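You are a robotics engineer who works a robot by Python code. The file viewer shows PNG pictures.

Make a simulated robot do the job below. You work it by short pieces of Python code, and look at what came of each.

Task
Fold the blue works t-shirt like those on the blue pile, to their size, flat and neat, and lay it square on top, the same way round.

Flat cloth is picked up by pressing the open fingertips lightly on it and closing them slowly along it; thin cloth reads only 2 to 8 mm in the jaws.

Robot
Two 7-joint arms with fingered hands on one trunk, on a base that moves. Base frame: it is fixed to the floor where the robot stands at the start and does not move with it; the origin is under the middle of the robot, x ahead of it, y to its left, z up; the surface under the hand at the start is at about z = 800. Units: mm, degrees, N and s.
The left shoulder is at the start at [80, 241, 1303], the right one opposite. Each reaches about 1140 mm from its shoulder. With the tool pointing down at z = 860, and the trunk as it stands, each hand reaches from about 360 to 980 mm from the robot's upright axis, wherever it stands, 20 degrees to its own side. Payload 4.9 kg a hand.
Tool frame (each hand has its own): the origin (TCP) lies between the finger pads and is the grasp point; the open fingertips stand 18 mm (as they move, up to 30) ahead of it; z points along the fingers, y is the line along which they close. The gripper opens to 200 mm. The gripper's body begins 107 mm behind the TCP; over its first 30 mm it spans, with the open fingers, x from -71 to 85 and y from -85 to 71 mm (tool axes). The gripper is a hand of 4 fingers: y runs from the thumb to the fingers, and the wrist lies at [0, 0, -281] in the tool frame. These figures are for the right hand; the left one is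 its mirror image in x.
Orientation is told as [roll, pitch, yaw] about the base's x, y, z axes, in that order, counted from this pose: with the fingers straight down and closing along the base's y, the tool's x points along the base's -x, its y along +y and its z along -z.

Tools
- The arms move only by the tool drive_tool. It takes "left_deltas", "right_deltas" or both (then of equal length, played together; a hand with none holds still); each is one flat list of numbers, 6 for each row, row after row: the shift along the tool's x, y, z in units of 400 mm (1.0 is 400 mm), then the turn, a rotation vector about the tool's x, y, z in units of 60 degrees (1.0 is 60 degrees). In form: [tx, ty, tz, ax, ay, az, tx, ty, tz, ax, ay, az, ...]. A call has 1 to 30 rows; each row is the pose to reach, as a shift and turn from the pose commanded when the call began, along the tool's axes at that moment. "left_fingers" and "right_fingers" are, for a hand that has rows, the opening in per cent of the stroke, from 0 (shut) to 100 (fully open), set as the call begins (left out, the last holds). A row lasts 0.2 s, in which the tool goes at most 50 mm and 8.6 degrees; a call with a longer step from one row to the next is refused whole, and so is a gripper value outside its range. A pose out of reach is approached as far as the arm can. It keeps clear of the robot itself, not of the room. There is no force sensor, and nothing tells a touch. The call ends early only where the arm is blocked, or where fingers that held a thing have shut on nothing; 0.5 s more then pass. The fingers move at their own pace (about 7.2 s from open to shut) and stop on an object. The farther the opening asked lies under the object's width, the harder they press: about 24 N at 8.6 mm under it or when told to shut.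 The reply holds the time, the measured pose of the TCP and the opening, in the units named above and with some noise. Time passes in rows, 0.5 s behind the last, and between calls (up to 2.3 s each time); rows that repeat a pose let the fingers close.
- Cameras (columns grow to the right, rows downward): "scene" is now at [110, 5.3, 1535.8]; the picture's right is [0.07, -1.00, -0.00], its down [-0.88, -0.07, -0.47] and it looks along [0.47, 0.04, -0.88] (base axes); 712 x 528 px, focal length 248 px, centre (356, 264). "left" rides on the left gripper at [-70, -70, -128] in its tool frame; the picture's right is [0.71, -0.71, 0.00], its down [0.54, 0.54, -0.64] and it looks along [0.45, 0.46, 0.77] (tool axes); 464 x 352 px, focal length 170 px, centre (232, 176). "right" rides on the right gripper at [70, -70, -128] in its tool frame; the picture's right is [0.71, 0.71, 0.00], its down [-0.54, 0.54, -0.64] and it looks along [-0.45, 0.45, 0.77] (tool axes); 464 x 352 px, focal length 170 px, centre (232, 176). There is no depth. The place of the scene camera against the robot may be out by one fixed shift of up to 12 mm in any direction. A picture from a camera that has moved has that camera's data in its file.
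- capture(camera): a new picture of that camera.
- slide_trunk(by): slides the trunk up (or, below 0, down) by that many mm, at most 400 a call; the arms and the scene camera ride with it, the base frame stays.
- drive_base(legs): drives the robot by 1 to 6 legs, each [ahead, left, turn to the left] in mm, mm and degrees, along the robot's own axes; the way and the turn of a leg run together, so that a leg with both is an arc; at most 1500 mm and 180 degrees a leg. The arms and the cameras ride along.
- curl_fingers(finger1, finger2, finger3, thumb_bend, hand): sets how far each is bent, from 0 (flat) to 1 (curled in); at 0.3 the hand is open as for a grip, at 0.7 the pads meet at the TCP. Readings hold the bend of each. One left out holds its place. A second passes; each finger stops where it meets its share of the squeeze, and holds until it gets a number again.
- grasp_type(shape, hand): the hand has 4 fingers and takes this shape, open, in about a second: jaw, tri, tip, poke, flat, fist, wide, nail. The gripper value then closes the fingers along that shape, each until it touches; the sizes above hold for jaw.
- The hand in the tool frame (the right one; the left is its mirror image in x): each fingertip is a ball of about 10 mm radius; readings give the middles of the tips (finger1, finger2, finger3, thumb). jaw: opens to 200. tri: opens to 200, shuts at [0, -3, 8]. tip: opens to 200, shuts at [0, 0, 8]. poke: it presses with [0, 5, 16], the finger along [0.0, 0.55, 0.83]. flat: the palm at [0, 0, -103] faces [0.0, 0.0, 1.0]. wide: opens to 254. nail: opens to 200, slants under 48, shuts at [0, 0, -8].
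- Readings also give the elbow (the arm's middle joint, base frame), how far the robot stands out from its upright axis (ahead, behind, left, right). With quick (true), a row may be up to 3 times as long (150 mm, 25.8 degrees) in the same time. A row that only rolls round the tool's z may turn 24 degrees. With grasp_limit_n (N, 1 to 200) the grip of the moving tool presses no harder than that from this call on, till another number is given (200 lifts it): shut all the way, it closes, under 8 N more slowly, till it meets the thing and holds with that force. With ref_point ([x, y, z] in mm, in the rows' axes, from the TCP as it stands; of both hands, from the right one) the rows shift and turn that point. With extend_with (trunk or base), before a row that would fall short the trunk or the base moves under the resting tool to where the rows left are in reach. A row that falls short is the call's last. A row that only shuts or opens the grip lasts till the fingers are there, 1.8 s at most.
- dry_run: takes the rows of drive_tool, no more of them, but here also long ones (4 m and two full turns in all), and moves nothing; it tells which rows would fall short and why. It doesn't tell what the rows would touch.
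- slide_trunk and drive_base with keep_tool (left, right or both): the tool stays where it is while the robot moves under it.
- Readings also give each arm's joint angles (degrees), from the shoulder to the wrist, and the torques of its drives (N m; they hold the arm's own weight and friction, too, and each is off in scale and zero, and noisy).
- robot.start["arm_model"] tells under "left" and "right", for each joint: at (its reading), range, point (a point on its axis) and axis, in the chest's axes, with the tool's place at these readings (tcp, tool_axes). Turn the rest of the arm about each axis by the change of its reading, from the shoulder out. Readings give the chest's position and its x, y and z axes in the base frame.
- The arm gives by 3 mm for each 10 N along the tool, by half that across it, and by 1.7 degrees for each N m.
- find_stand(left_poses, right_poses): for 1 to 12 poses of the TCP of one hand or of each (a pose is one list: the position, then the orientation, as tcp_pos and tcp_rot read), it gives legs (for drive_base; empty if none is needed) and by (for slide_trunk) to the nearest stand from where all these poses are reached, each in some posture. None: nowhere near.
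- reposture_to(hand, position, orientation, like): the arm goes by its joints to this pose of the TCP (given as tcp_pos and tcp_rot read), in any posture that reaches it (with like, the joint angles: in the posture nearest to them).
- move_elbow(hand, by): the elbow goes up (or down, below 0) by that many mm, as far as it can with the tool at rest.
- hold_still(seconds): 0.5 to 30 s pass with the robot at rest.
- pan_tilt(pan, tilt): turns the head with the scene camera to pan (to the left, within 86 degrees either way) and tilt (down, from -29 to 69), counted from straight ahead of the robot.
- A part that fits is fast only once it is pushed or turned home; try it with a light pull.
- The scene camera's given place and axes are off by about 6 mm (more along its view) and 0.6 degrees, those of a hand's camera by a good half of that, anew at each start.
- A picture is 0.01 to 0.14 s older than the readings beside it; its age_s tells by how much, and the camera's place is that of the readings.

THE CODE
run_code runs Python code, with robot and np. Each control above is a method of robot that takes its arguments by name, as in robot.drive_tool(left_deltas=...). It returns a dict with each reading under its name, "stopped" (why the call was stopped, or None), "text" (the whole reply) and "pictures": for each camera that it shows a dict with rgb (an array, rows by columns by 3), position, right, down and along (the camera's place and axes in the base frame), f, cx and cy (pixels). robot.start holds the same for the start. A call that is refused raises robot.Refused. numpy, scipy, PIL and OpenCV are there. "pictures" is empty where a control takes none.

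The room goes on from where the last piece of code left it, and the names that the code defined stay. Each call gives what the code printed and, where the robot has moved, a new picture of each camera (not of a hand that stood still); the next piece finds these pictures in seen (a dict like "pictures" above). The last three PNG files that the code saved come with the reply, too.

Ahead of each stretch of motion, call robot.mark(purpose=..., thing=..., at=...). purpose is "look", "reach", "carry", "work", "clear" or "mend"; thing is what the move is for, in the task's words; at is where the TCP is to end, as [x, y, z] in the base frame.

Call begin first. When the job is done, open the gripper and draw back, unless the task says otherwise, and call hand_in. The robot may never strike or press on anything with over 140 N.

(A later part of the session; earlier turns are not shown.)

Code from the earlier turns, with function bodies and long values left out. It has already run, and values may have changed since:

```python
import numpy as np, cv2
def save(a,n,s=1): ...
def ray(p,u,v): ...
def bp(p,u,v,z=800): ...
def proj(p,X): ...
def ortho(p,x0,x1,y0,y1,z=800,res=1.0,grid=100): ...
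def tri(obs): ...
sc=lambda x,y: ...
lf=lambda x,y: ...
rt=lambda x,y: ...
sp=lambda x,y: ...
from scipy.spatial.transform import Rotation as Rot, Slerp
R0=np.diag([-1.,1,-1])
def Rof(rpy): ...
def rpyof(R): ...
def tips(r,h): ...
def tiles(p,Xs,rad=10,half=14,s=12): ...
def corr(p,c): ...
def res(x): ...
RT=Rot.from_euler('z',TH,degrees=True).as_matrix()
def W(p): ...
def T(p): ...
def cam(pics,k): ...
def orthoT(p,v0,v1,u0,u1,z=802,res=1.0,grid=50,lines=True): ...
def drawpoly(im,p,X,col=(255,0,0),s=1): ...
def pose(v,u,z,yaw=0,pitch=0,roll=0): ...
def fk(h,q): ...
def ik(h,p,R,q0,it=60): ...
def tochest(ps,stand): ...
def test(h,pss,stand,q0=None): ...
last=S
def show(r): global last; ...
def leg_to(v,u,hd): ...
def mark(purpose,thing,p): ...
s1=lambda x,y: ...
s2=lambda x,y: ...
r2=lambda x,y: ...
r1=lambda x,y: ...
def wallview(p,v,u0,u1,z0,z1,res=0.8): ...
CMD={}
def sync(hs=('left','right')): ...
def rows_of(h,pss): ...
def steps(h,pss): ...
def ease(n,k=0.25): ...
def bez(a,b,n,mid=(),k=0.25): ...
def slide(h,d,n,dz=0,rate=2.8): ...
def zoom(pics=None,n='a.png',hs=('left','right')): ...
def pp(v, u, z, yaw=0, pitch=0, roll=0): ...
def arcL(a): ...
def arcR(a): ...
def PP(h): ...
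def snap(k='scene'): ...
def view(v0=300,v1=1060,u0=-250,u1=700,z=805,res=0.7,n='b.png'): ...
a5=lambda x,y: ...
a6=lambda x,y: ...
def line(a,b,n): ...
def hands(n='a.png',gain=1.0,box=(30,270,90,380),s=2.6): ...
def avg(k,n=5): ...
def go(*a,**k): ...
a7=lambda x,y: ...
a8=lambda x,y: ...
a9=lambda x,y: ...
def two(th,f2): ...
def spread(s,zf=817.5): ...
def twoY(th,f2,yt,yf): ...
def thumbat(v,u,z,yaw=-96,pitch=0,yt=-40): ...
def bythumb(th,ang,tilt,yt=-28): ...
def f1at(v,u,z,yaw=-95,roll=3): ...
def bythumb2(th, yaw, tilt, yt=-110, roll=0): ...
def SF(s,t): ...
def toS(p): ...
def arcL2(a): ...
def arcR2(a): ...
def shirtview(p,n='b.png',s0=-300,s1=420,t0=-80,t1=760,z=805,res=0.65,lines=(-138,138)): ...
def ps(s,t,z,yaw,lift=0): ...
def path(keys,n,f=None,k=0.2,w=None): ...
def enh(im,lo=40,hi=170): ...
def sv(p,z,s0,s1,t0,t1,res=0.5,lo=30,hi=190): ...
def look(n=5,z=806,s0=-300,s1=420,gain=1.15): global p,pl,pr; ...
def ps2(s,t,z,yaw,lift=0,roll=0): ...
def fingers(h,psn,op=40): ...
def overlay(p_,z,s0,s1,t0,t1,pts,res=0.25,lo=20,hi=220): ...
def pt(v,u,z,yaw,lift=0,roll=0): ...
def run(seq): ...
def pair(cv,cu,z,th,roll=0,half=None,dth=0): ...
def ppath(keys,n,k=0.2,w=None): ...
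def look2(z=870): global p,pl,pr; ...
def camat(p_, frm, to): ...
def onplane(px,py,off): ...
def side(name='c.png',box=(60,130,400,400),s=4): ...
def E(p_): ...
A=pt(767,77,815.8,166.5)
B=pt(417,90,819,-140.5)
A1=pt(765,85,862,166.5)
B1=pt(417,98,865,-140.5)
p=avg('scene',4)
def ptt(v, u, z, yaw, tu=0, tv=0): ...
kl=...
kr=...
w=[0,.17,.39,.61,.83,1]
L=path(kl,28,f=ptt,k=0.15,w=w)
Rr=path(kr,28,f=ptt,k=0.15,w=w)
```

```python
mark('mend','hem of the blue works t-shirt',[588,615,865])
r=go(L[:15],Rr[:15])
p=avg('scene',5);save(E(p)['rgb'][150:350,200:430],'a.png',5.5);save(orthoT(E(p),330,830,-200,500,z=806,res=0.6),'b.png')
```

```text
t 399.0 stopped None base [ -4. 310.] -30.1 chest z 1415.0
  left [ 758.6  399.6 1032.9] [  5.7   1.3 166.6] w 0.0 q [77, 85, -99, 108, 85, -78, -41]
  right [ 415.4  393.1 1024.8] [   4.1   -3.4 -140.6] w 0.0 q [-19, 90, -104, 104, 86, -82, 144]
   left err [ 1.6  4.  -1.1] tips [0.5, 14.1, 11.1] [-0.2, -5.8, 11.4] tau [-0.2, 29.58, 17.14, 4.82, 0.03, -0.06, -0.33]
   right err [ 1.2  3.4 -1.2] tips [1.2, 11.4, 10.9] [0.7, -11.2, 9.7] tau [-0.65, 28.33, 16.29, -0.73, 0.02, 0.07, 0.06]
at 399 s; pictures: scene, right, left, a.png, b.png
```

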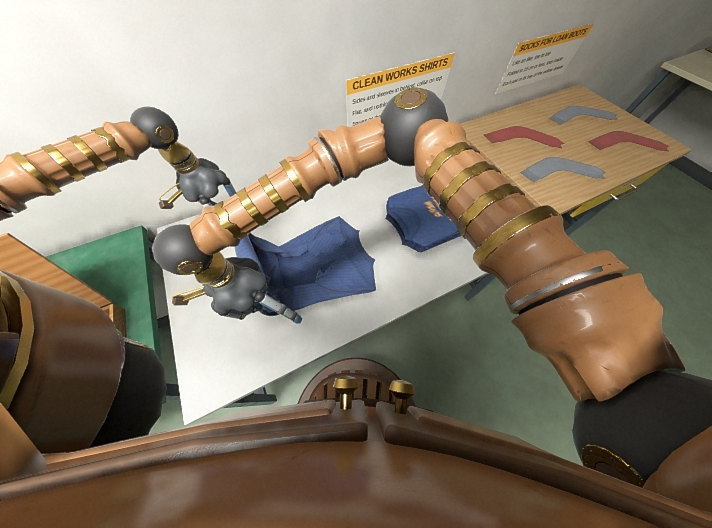

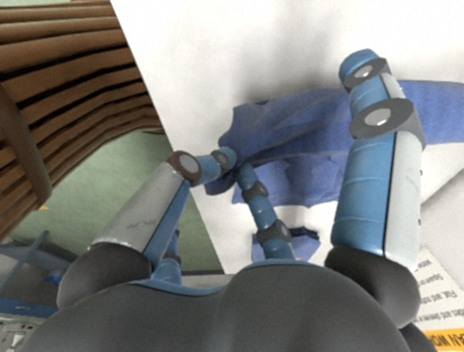

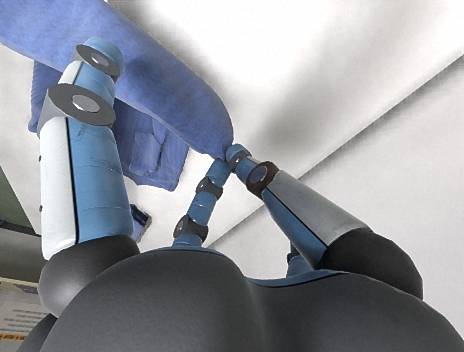

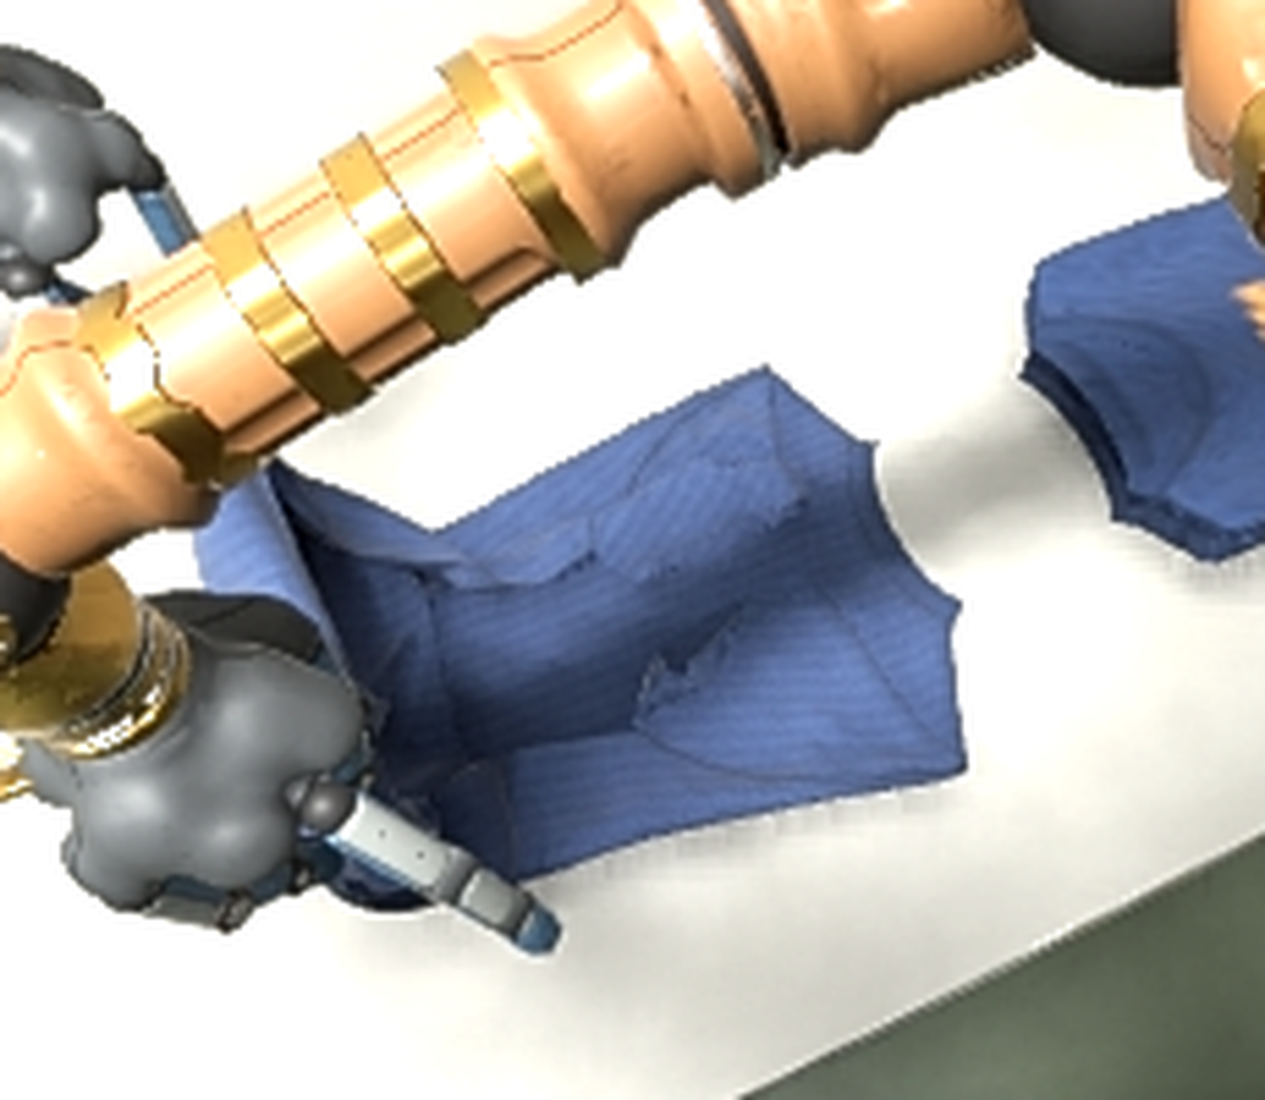

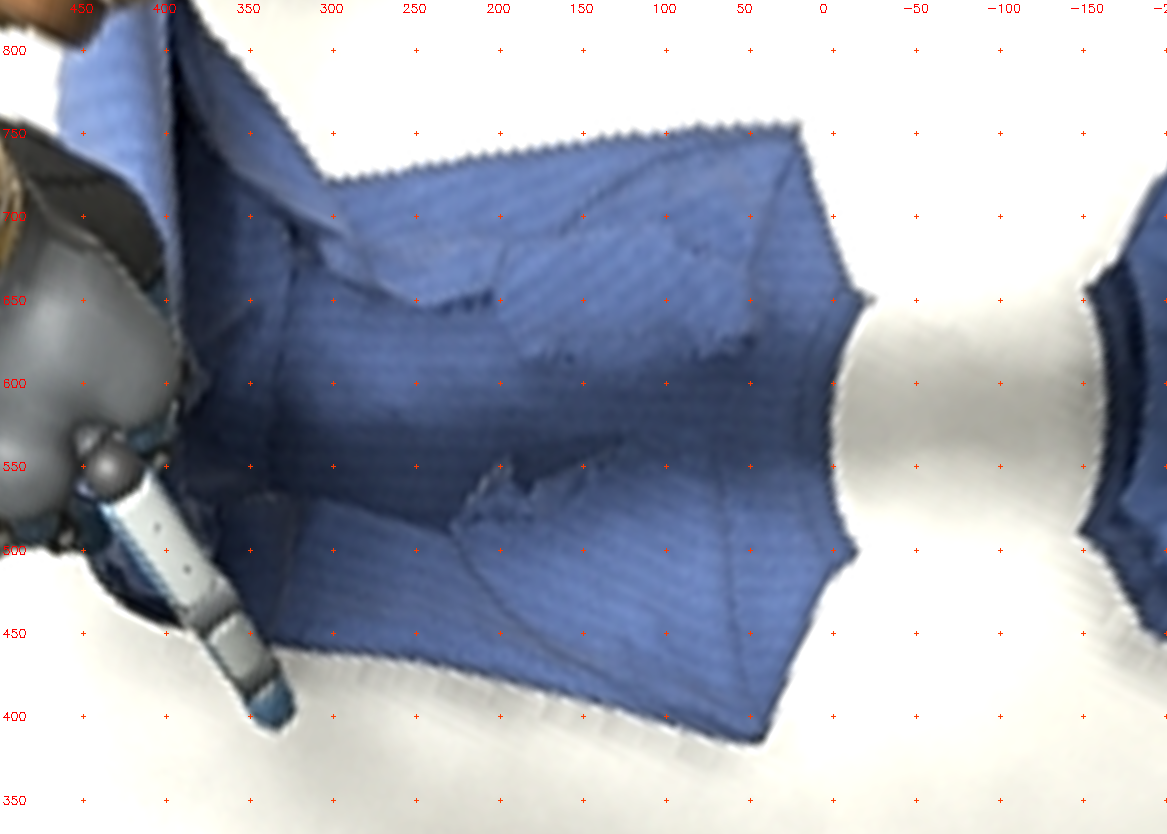

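```python
r=go(L[15:],Rr[15:])
p=avg('scene',5);pl=avg('left',3);pr=avg('right',3);save(np.hstack([pl['rgb'],pr['rgb']]),'c.png',2);save(orthoT(E(p),330,830,-100,740,z=806,res=0.6),'b.png')
```

```text
t 403.1 stopped None base [ -4. 310.] -30.1 chest z 1415.6
  left [763.5 626.2 872. ] [ 13.9   3.2 166.8] w 0.0 q [97, 73, -107, 91, 85, -67, -78]
  right [415.4 610.6 870.9] [  10.9   -8.7 -141.6] w 0.0 q [-58, 76, -106, 51, 86, -83, 132]
   left err [ 1.5  2.3 -0.8] tips [0.5, 14.1, 11.1] [-0.2, -5.8, 11.4] tau [-0.62, 29.88, 17.03, 7.08, 0.35, -0.16, -0.36]
   right err [ 1.4  1.6 -1.9] tips [1.2, 11.4, 10.9] [-0.2, -10.8, 8.5] tau [0.45, 37.05, 12.12, -2.12, -0.04, -0.15, -0.1]
at 404 s; pictures: scene, right, left, c.png, b.png
```

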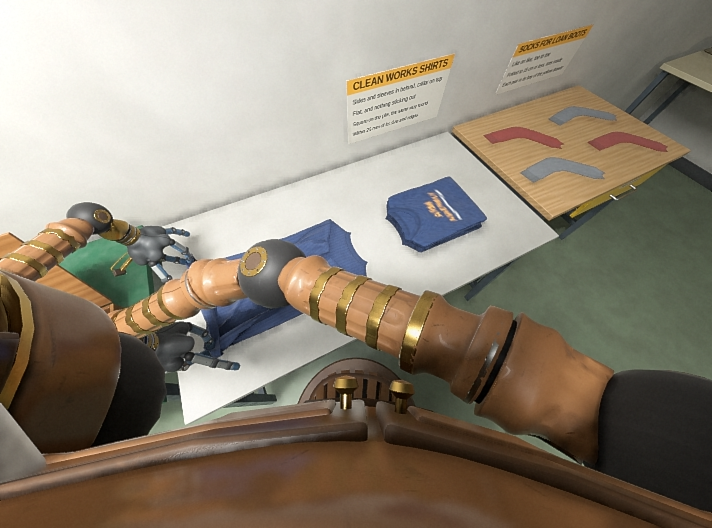

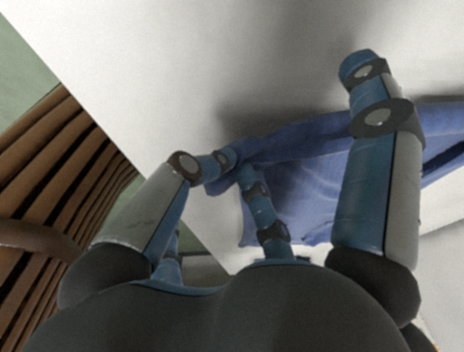

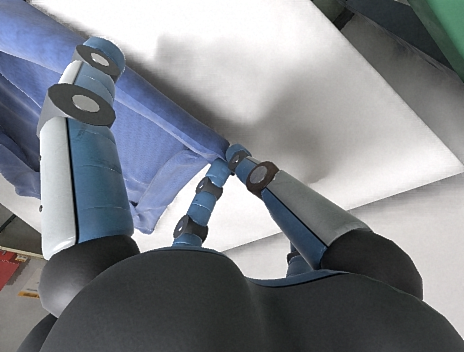

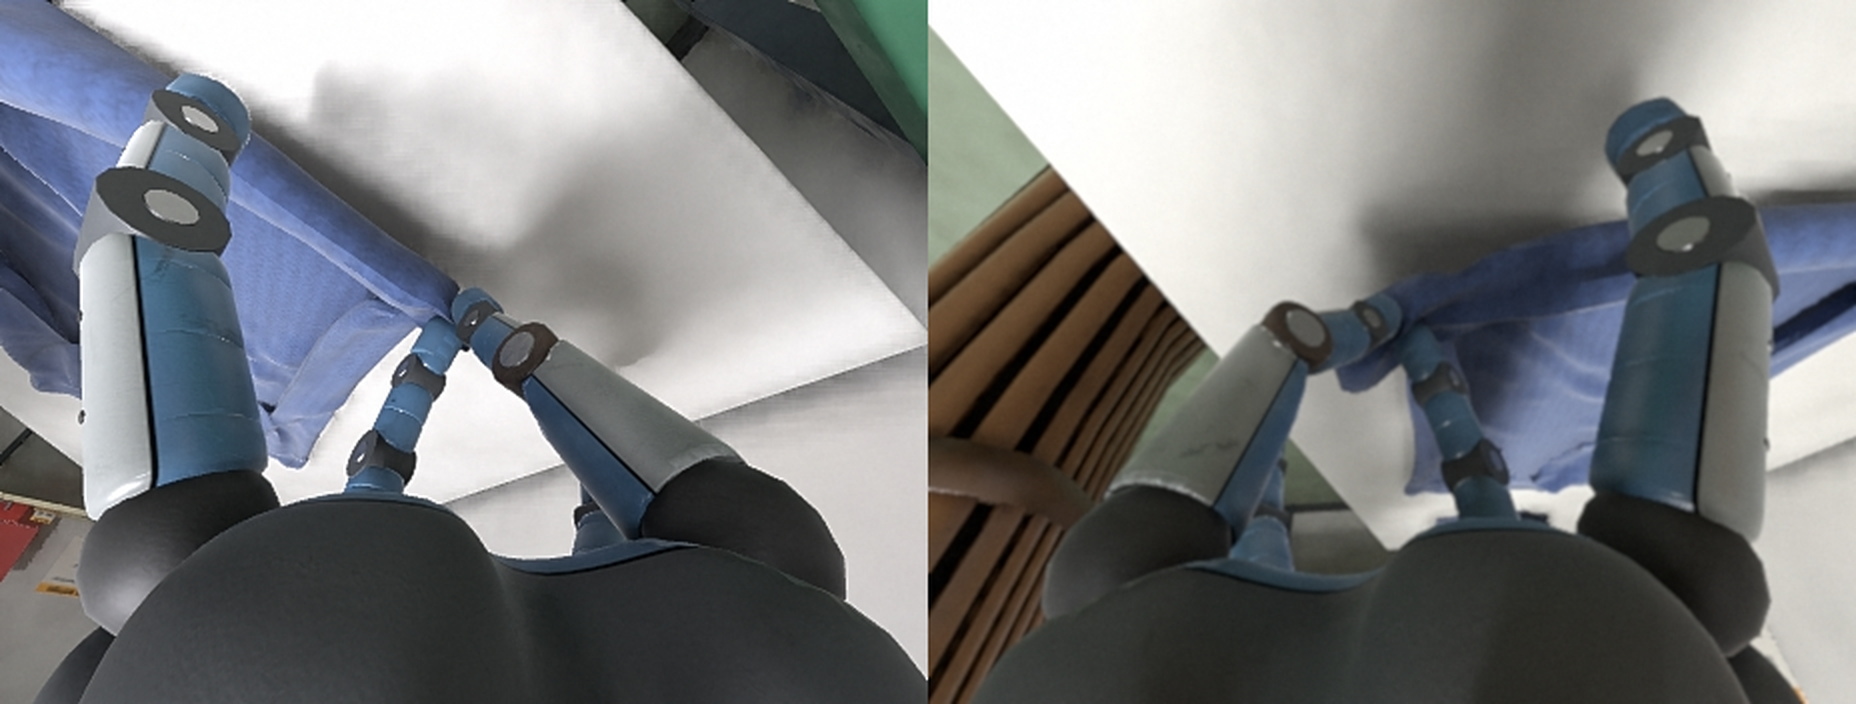

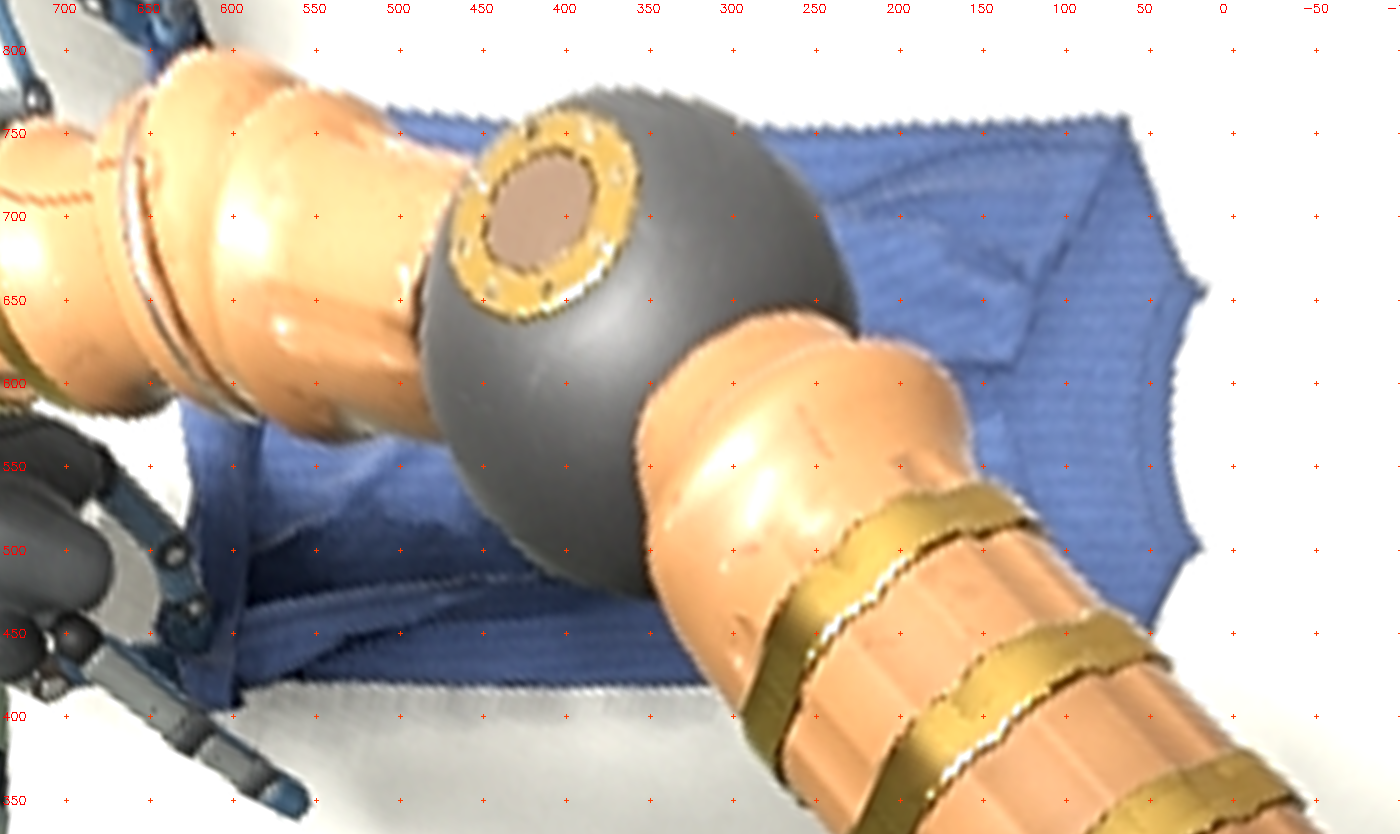

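```python
a0,b0=CMD['left'],CMD['right']
a1=ptt(765,640,925,166.5,-10);b1=ptt(414,615,925,-140.5,-10)
mark('clear','hem of the blue works t-shirt',[590,628,925])
r=go([a0]*4+bez(a0,a1,5),[b0]*4+bez(b0,b1,5),lf=50,rf=50)
a2=ptt(640,690,985,166.5,0);b2=ptt(400,60,985,-150,0)
L=bez(a1,a2,17,[[740,680,985]]);Rr=bez(b1,b2,17,[[400,480,1010]])
mark('reach','side flaps of the blue works t-shirt',[400,60,985])
r=go(L,Rr)
p=avg('scene',6);pl=avg('left',3);pr=avg('right',3);save(np.hstack([pl['rgb'],pr['rgb']]),'c.png',2);save(orthoT(E(p),330,830,-100,740,z=806,res=0.6),'b.png')
```

```text
t 406.7 stopped None base [ -4. 310.] -30.1 chest z 1415.2
  left [767.2 643.9 932.3] [ 10.    2.3 166.6] w 50.4 q [97, 79, -105, 95, 86, -71, -75]
  right [415.4 617.5 931.5] [   7.8   -6.5 -141. ] w 49.7 q [-54, 80, -104, 60, 87, -83, 136]
   left err [ 2.2  2.5 -0.6] tips [0.0, 35.0, 7.3] [-0.3, -35.6, 7.7] tau [-0.41, 30.88, 16.85, 6.0, 0.37, -0.14, -0.38]
   right err [ 1.4  1.1 -1.4] tips [-0.5, 34.5, 8.6] [-0.2, -35.1, 8.0] tau [-0.19, 36.46, 13.8, -2.25, 0.05, -0.27, -0.1]
t 410.5 stopped None base [ -4. 310.] -30.1 chest z 1417.5
  left [641.9 692.2 992. ] [  0.3   0.2 166.6] w 50.4 q [107, 98, -116, 118, 85, -63, -63]
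  right [400.9  61.8 992.7] [ 1.000e-01  0.000e+00 -1.498e+02] w 49.7 q [25, 94, -113, 125, 79, -69, 131]
   left err [ 1.9  2.2 -1. ] tips [0.0, 35.0, 7.3] [-0.3, -35.6, 7.7] tau [-1.25, 28.31, 15.25, 4.3, -0.23, -0.4, -0.33]
   right err [ 0.9  1.8 -0.3] tips [-0.5, 34.5, 8.6] [-0.2, -35.1, 8.0] tau [-0.38, 24.45, 13.99, 0.04, -0.07, 0.09, 0.07]
at 410 s; pictures: scene, right, left, c.png, b.png
```

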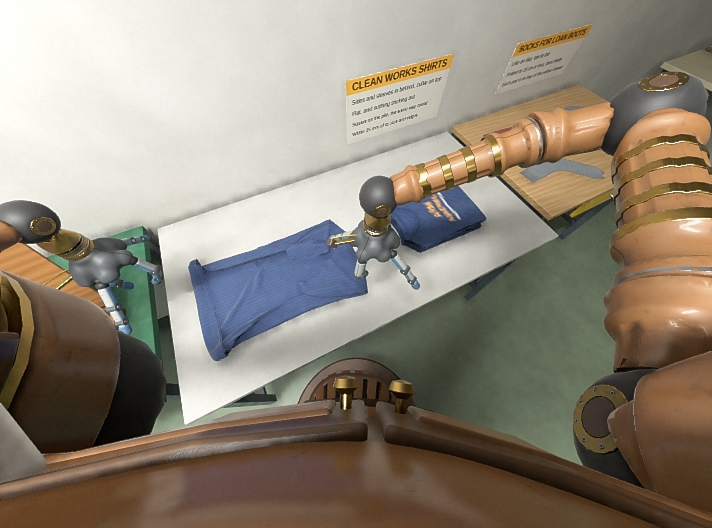

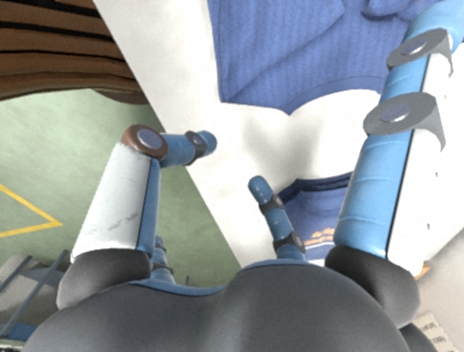

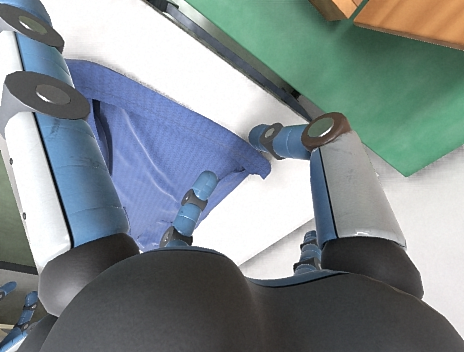

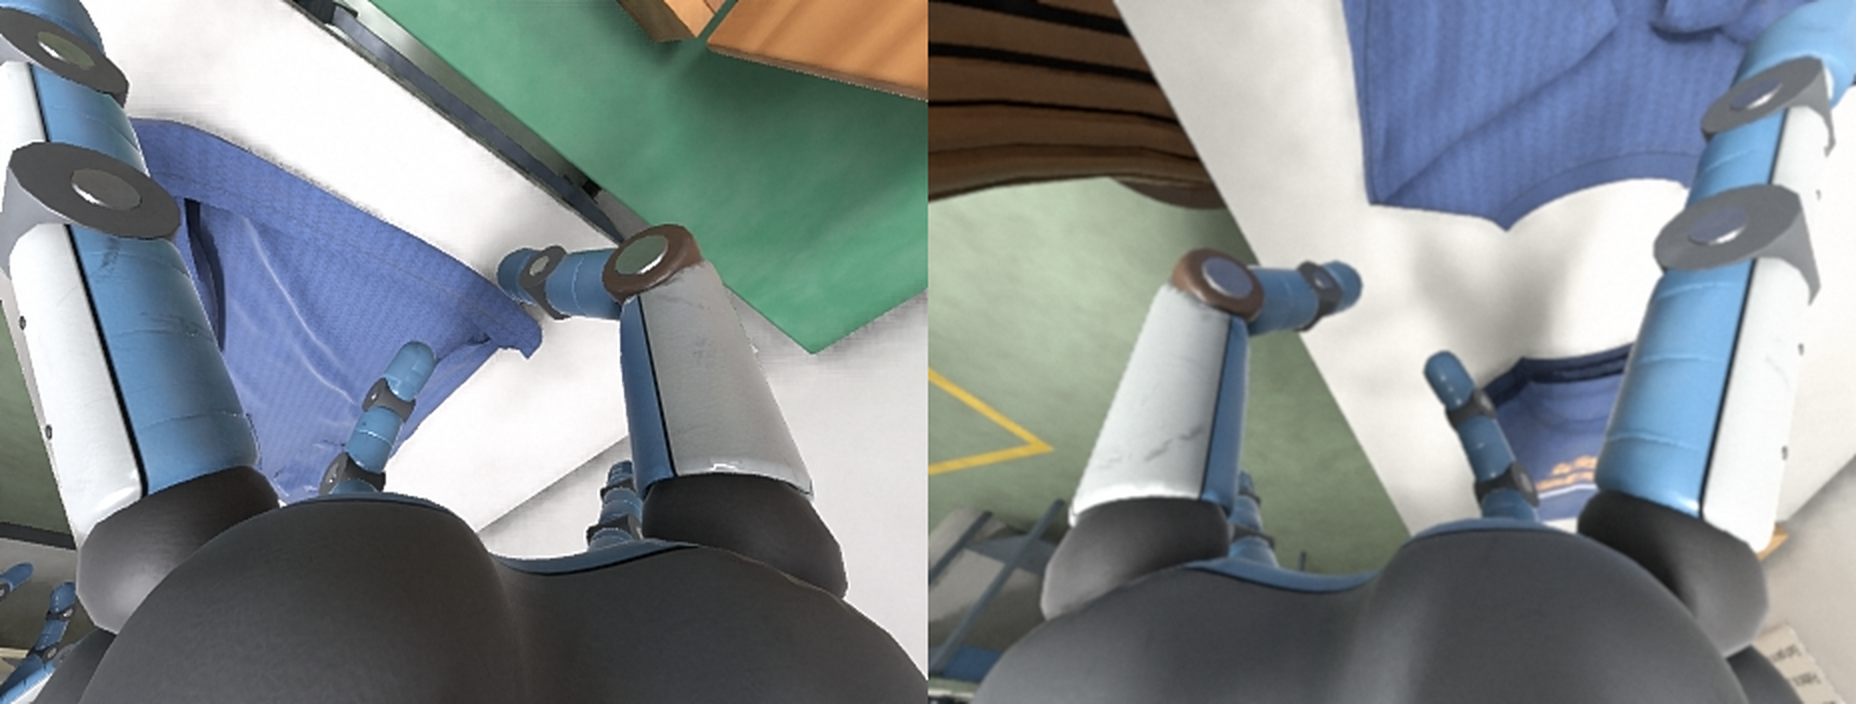

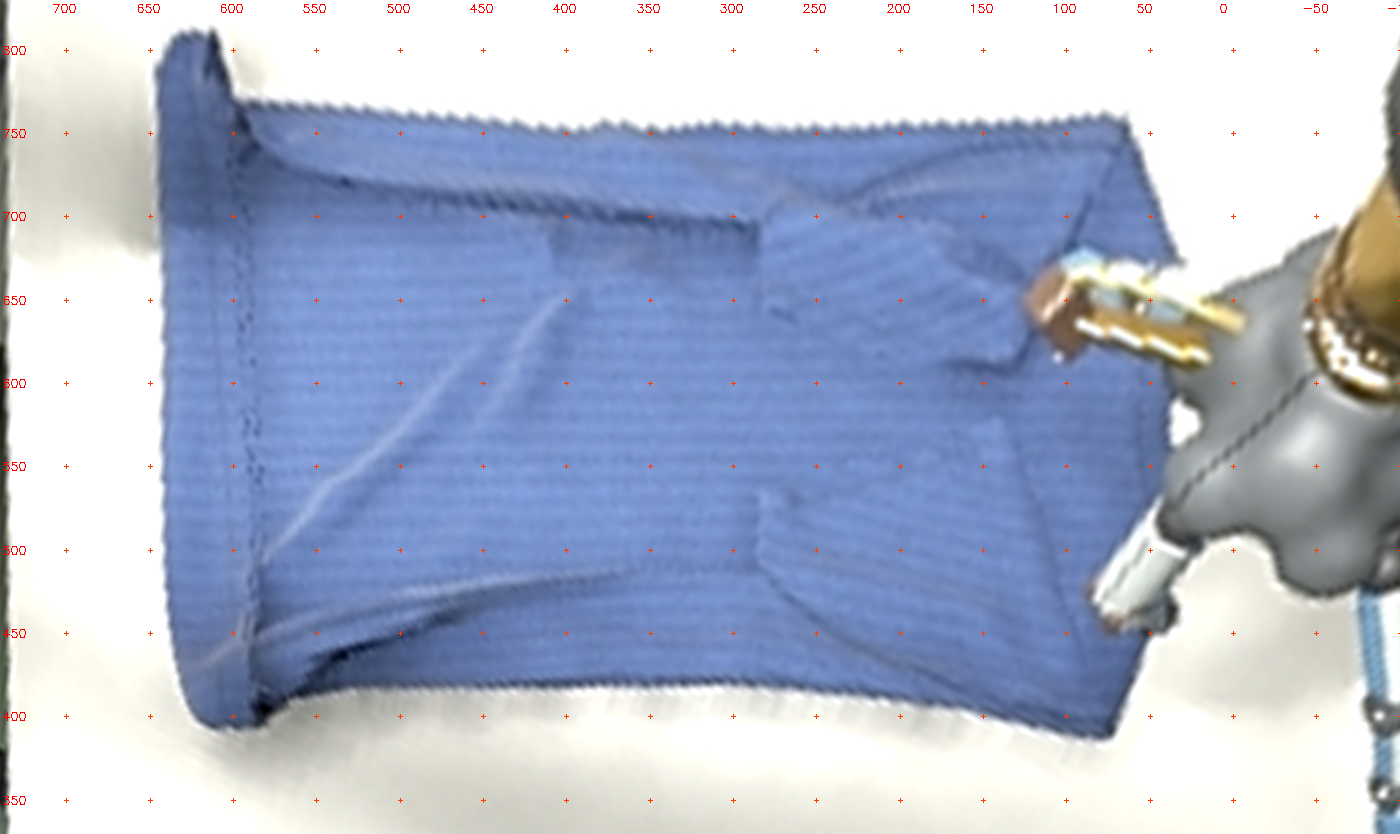

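```python
PS1,PL1,PR1=p,pl,pr
print(T(p['position']),T(pl['position']),T(pr['position']))
save(enh(pl['rgb'][40:260,50:300],40,230),'a.png',5);save(enh(p['rgb'][205:375,175:385],20,170),'b.png',7)
save(np.hstack([orthoT(pl,350,830,400,720,z=z,res=0.5) for z in (806,825)]),'c.png')
```

```text
[ 103.01185147  260.19168608 1653.36145768] [ 590.85367449  775.44913157 1119.10800339] [ 423.53187194  160.38718279 1118.86840747]
at 410 s; pictures: a.png, b.png, c.png
```

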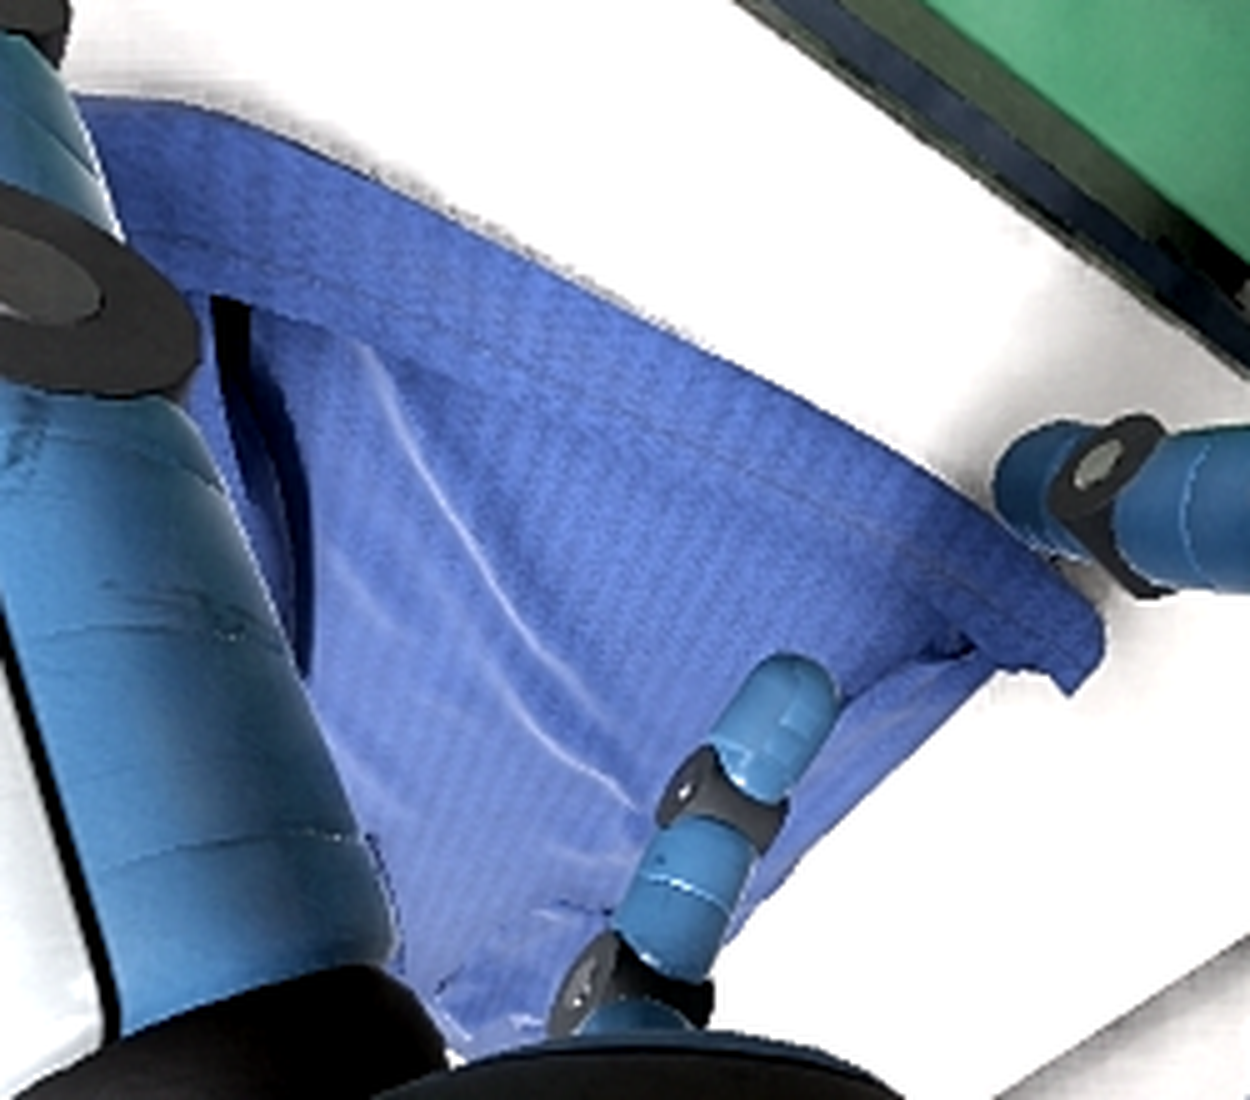

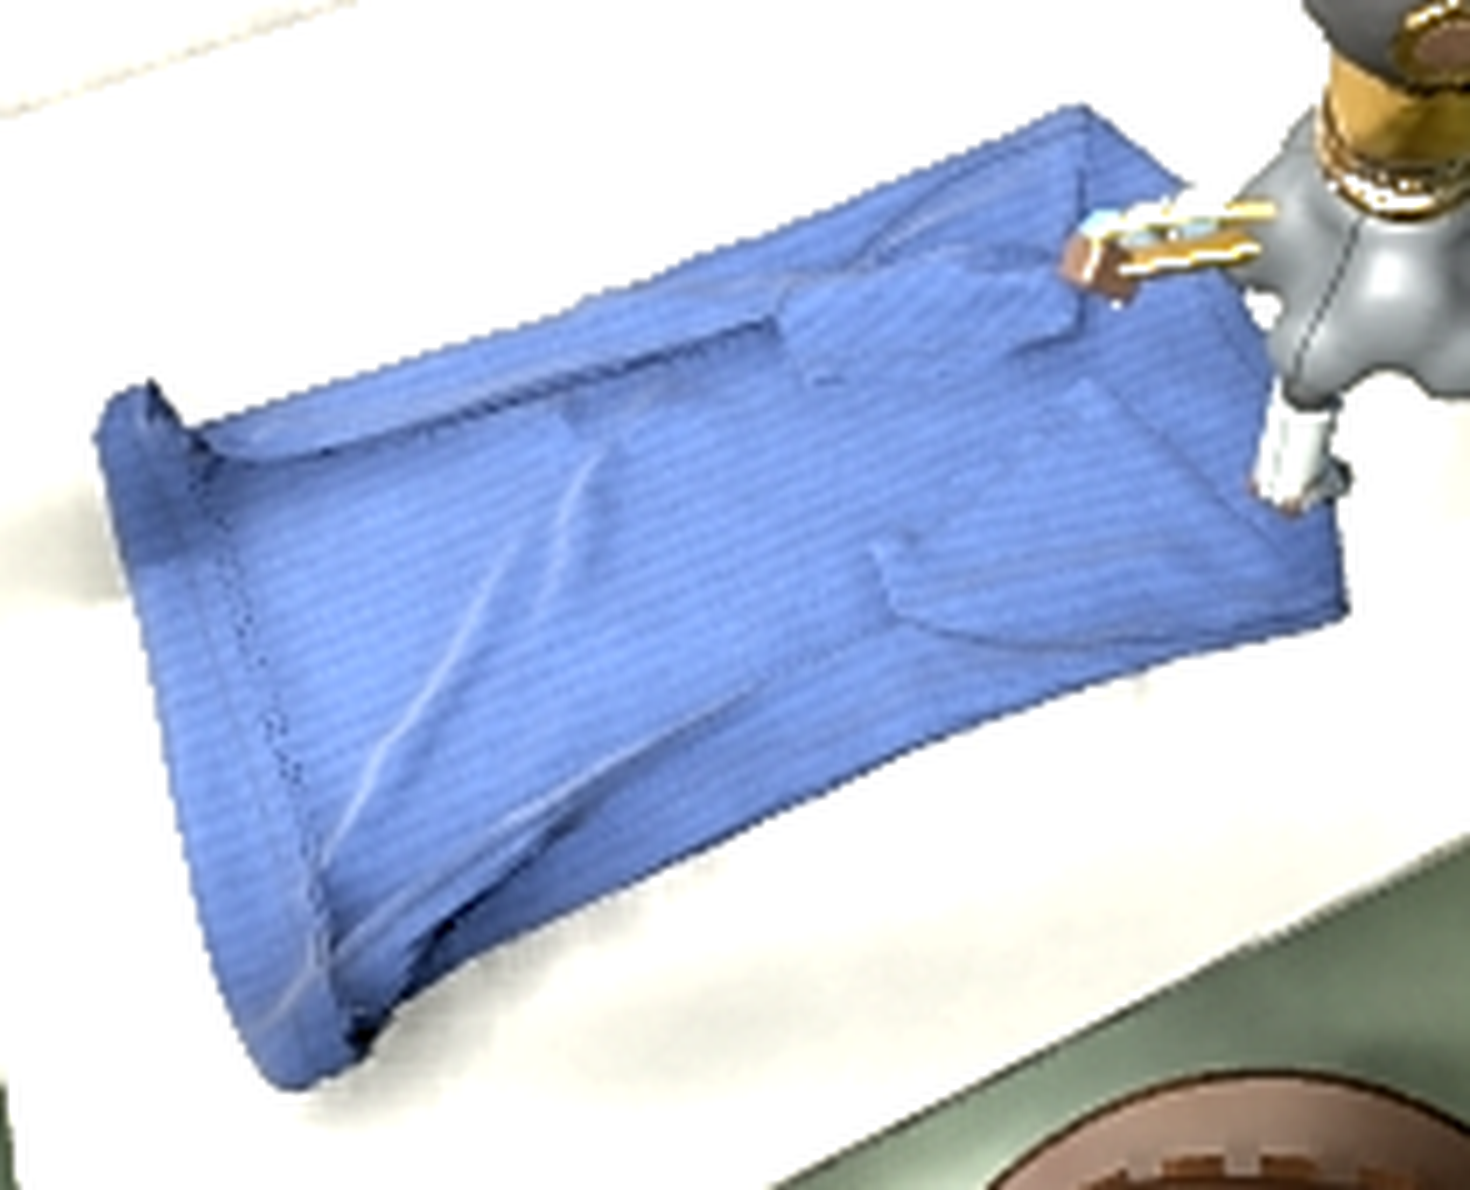

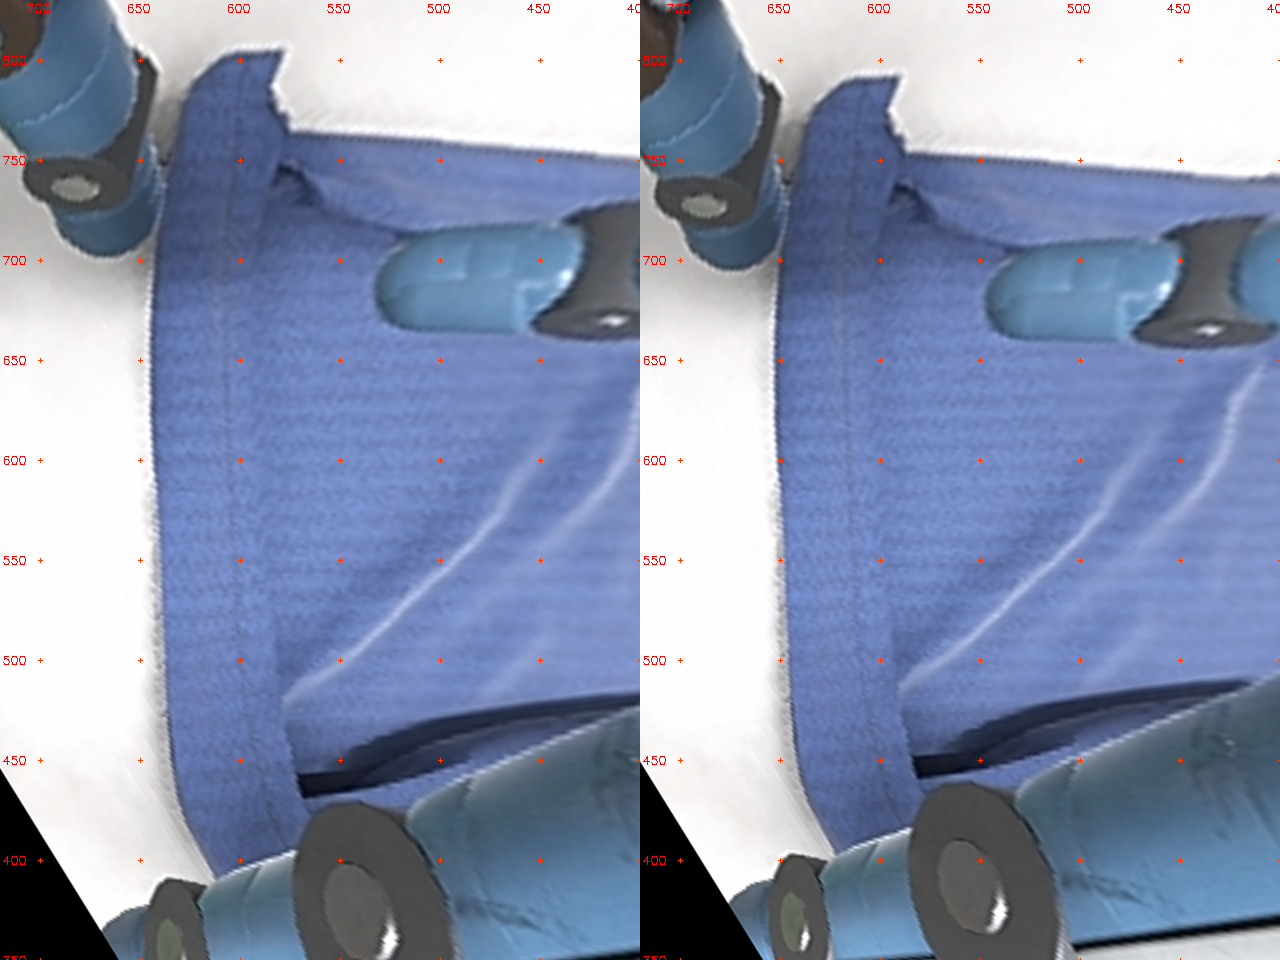

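```python
ql=last['left_joint angles'];qr=last['right_joint angles']
for st in [(-4,310,-30.1,113),(10,370,-5,113)]:
    print(st)
    test('left',[pt(600,620,900,120),pt(590,592,817,90),pt(590,712,817,90),pt(440,690,817,130),pt(560,690,817,130),pt(770,690,817,130),pt(620,690,817,130)],st,ql)
    test('right',[pt(500,100,900,-170),pt(630,155,817,-200),pt(740,155,830,-200),pt(545,190,817,-200),pt(660,240,817,-200),pt(500,240,817,-200)],st,qr)
save(np.hstack([enh(pr['rgb'][0:130,190:464],30,200)]),'a.png',5)
save(orthoT(E(p),360,800,0,440,z=808,res=0.4),'b.png')
```

```text
(-4, 310, -30.1, 113)
l [600. 620. 908.] [  99.   93. -126.  122.   72.  -58.  -94.] 0.0 0.0 elbow [ 34. 688.  -0.]
l [590. 592. 825.] [  93.   88. -135.  117.   64.  -53. -116.] 0.0 0.0 elbow [ 83. 688. -45.]
l [590. 712. 825.] [ 100.   93. -138.  110.   73.  -45. -133.] 0.0 0.0 elbow [ 25. 687.  -8.]
l [440. 690. 825.] [ 106.   95. -146.  127.   55.  -47.  -77.] 16.3 2.8 elbow [-27. 679.   4.]
l [560. 690. 825.] [  98.   95. -142.  115.   67.  -42.  -85.] 0.3 0.0 elbow [ 33. 688.   6.]
l [770. 690. 825.] [  82.   90. -134.   84.   95.  -47. -109.] 0.0 0.0 elbow [169. 679. -30.]
l [620. 690. 825.] [  90.   97. -143.  108.   78.  -38.  -90.] 0.1 0.0 elbow [ 95. 689.  19.]
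r [500. 100. 908.] [  14.   84. -114.  103.   78.  -68.  143.] 0.0 0.0 elbow [ 513. -310.  -63.]
r [630. 155. 825.] [  -4.   73. -109.   68.   81.  -66.  157.] 0.0 0.0 elbow [ 495. -173. -139.]
r [740. 155. 838.] [ -23.   71. -101.   28.   91.  -69.  132.] 0.0 0.0 elbow [ 448.  -41. -148.]
r [545. 190. 825.] [   1.   72. -111.   85.   73.  -68.  171.] 0.0 0.0 elbow [ 497. -209. -147.]
r [660. 240. 825.] [ -16.   71. -104.   55.   81.  -68.  155.] 0.2 0.0 elbow [ 467.  -87. -153.]
r [500. 240. 825.] [  3.  54. -95.  91.  55. -86. 171.] 0.0 0.0 elbow [ 439. -219. -261.]
(10, 370, -5, 113)
l [600. 620. 908.] [  58.   86. -119.  114.   74.  -66.  -85.] 0.0 0.0 elbow [339. 601. -46.]
l [590. 592. 825.] [  52.   82. -127.  108.   69.  -59. -110.] 0.0 0.0 elbow [370. 568. -85.]
l [590. 712. 825.] [  63.   86. -130.  107.   72.  -54. -124.] 0.0 0.0 elbow [307. 621. -56.]
l [440. 690. 825.] [  77.   80. -134.  127.   53.  -64.  -72.] 0.0 0.0 elbow [ 200.  659. -104.]
l [560. 690. 825.] [  67.   80. -126.  112.   65.  -62.  -81.] 0.0 0.0 elbow [ 273.  631. -100.]
l [770. 690. 825.] [  48.   77. -115.   75.   83.  -63. -104.] 0.0 0.0 elbow [ 389.  538. -118.]
l [620. 690. 825.] [  62.   80. -123.  103.   71.  -61.  -86.] 0.1 0.0 elbow [310. 611. -96.]
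r [500. 100. 908.] [  51.   89. -123.  122.   70.  -63.  151.] 0.0 0.0 elbow [ 382. -567.  -25.]
r [630. 155. 825.] [  38.   77. -118.   95.   73.  -64.  170.] 0.0 0.0 elbow [ 439. -474. -119.]
r [740. 155. 838.] [  28.   76. -112.   75.   82.  -65.  156.] 0.0 0.0 elbow [ 471. -412. -119.]
r [545. 190. 825.] [  49.   56. -108.  108.   53.  -86.  171.] 0.0 0.0 elbow [ 343. -493. -256.]
r [660. 240. 825.] [ 32.  57. -96.  88.  58. -84. 164.] 0.0 0.0 elbow [ 414. -405. -243.]
r [500. 240. 825.] [  52.   43. -105.  113.   42.  -98.  169.] 0.0 0.0 elbow [ 289. -447. -335.]
at 410 s; pictures: a.png, b.png
```

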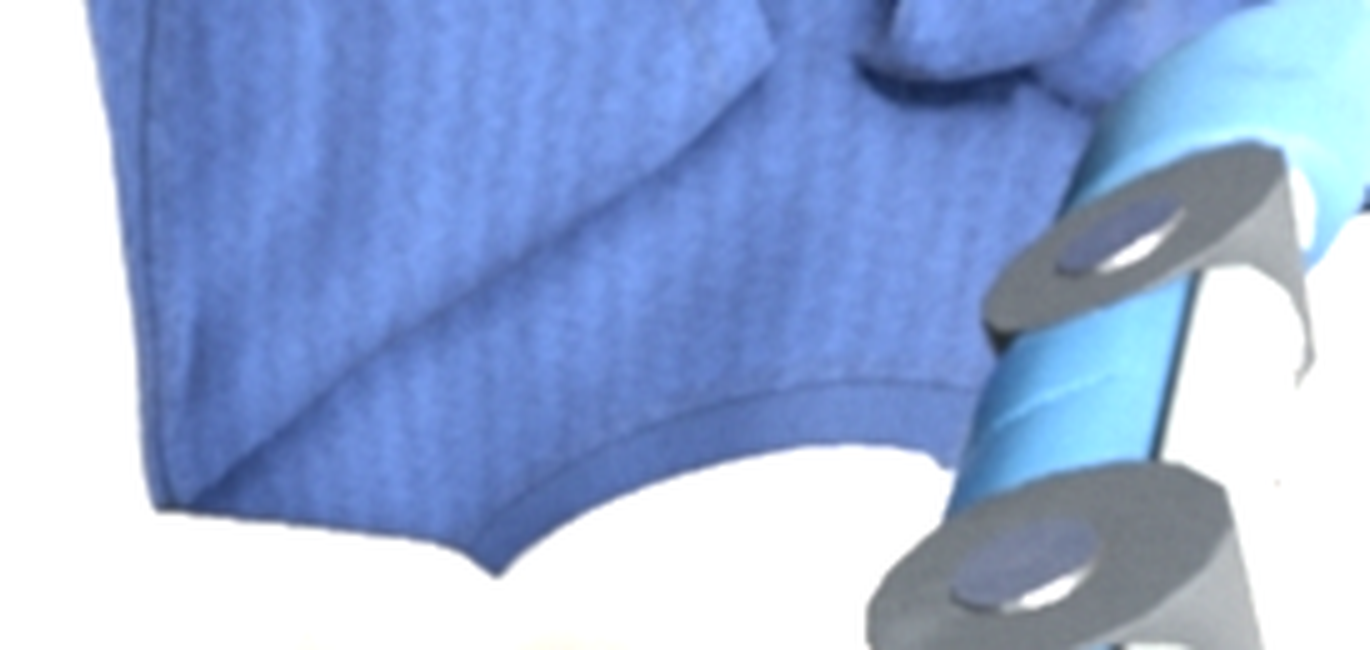

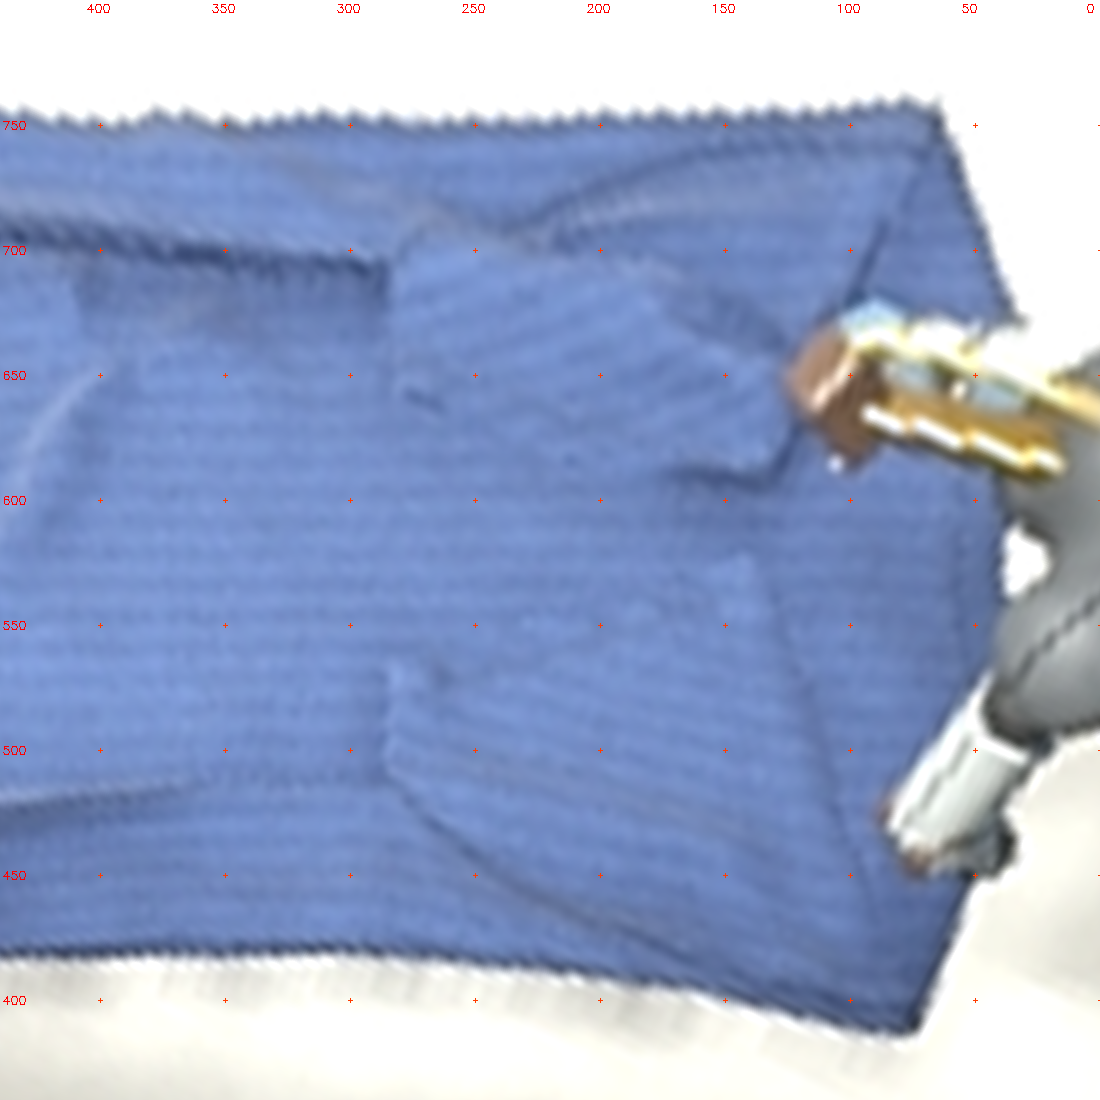

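```python
mark('mend','hem and sleeves of the blue works t-shirt',[590,594,860])
r=show(robot.drive_base(legs=[leg_to(15,370,-6)],keep_tool='both'));sync()
a=pt(590,596,865,262);b=pt(640,200,875,-140)
L=bez(CMD['left'],a,18,[[610,640,960]]);Rr=bez(CMD['right'],b,18,[[560,150,970]])
print(steps('left',L),steps('right',Rr))
r=go(L,Rr,lf=160,rf=42)
pl=avg('left',3);pr=avg('right',3);p=avg('scene',4)
save(np.hstack([pl['rgb'],pr['rgb']]),'c.png',2)
save(orthoT(pl,400,800,450,720,z=806,res=0.4),'a.png');save(orthoT(pr,500,800,50,350,z=810,res=0.35),'b.png')
```

```text
t 414.4 stopped None base [ 17. 372.] -6.2 chest z 1415.9
  left [640.5 694.5 992.4] [-1.000e-01  0.000e+00  1.668e+02] w 50.4 q [68, 92, -111, 114, 83, -70, -50]
  right [401.9  62.1 992.6] [   0.     0.  -149.6] w 49.7 q [62, 100, -122, 142, 70, -63, 135]
(np.float64(11.5), np.float64(6.6)) (np.float64(21.0), np.float64(0.7))
t 418.7 stopped None base [ 17. 372.] -6.2 chest z 1415.0
  left [590.  596.2 873.1] [ -0.1  -0.3 -98.2] w 154.9 q [64, 73, -114, 116, 64, -77, 56]
  right [640.3 200.6 883.3] [   0.    -0.3 -139.8] w 42.1 q [30, 86, -119, 100, 80, -62, 116]
   left err [-0.   0.2  0.1] tips [-0.3, 89.7, 8.1] [0.2, -89.9, 7.4] tau [-1.02, 25.3, 15.61, 8.33, 0.14, -0.3, -0.43]
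   right err [0.3 0.6 0.3] tips [0.6, 31.7, 8.0] [0.3, -30.7, 8.2] tau [1.03, 28.56, 14.77, -0.14, -0.01, 0.07, 0.04]
at 419 s; pictures: scene, right, left, c.png, a.png, b.png
```

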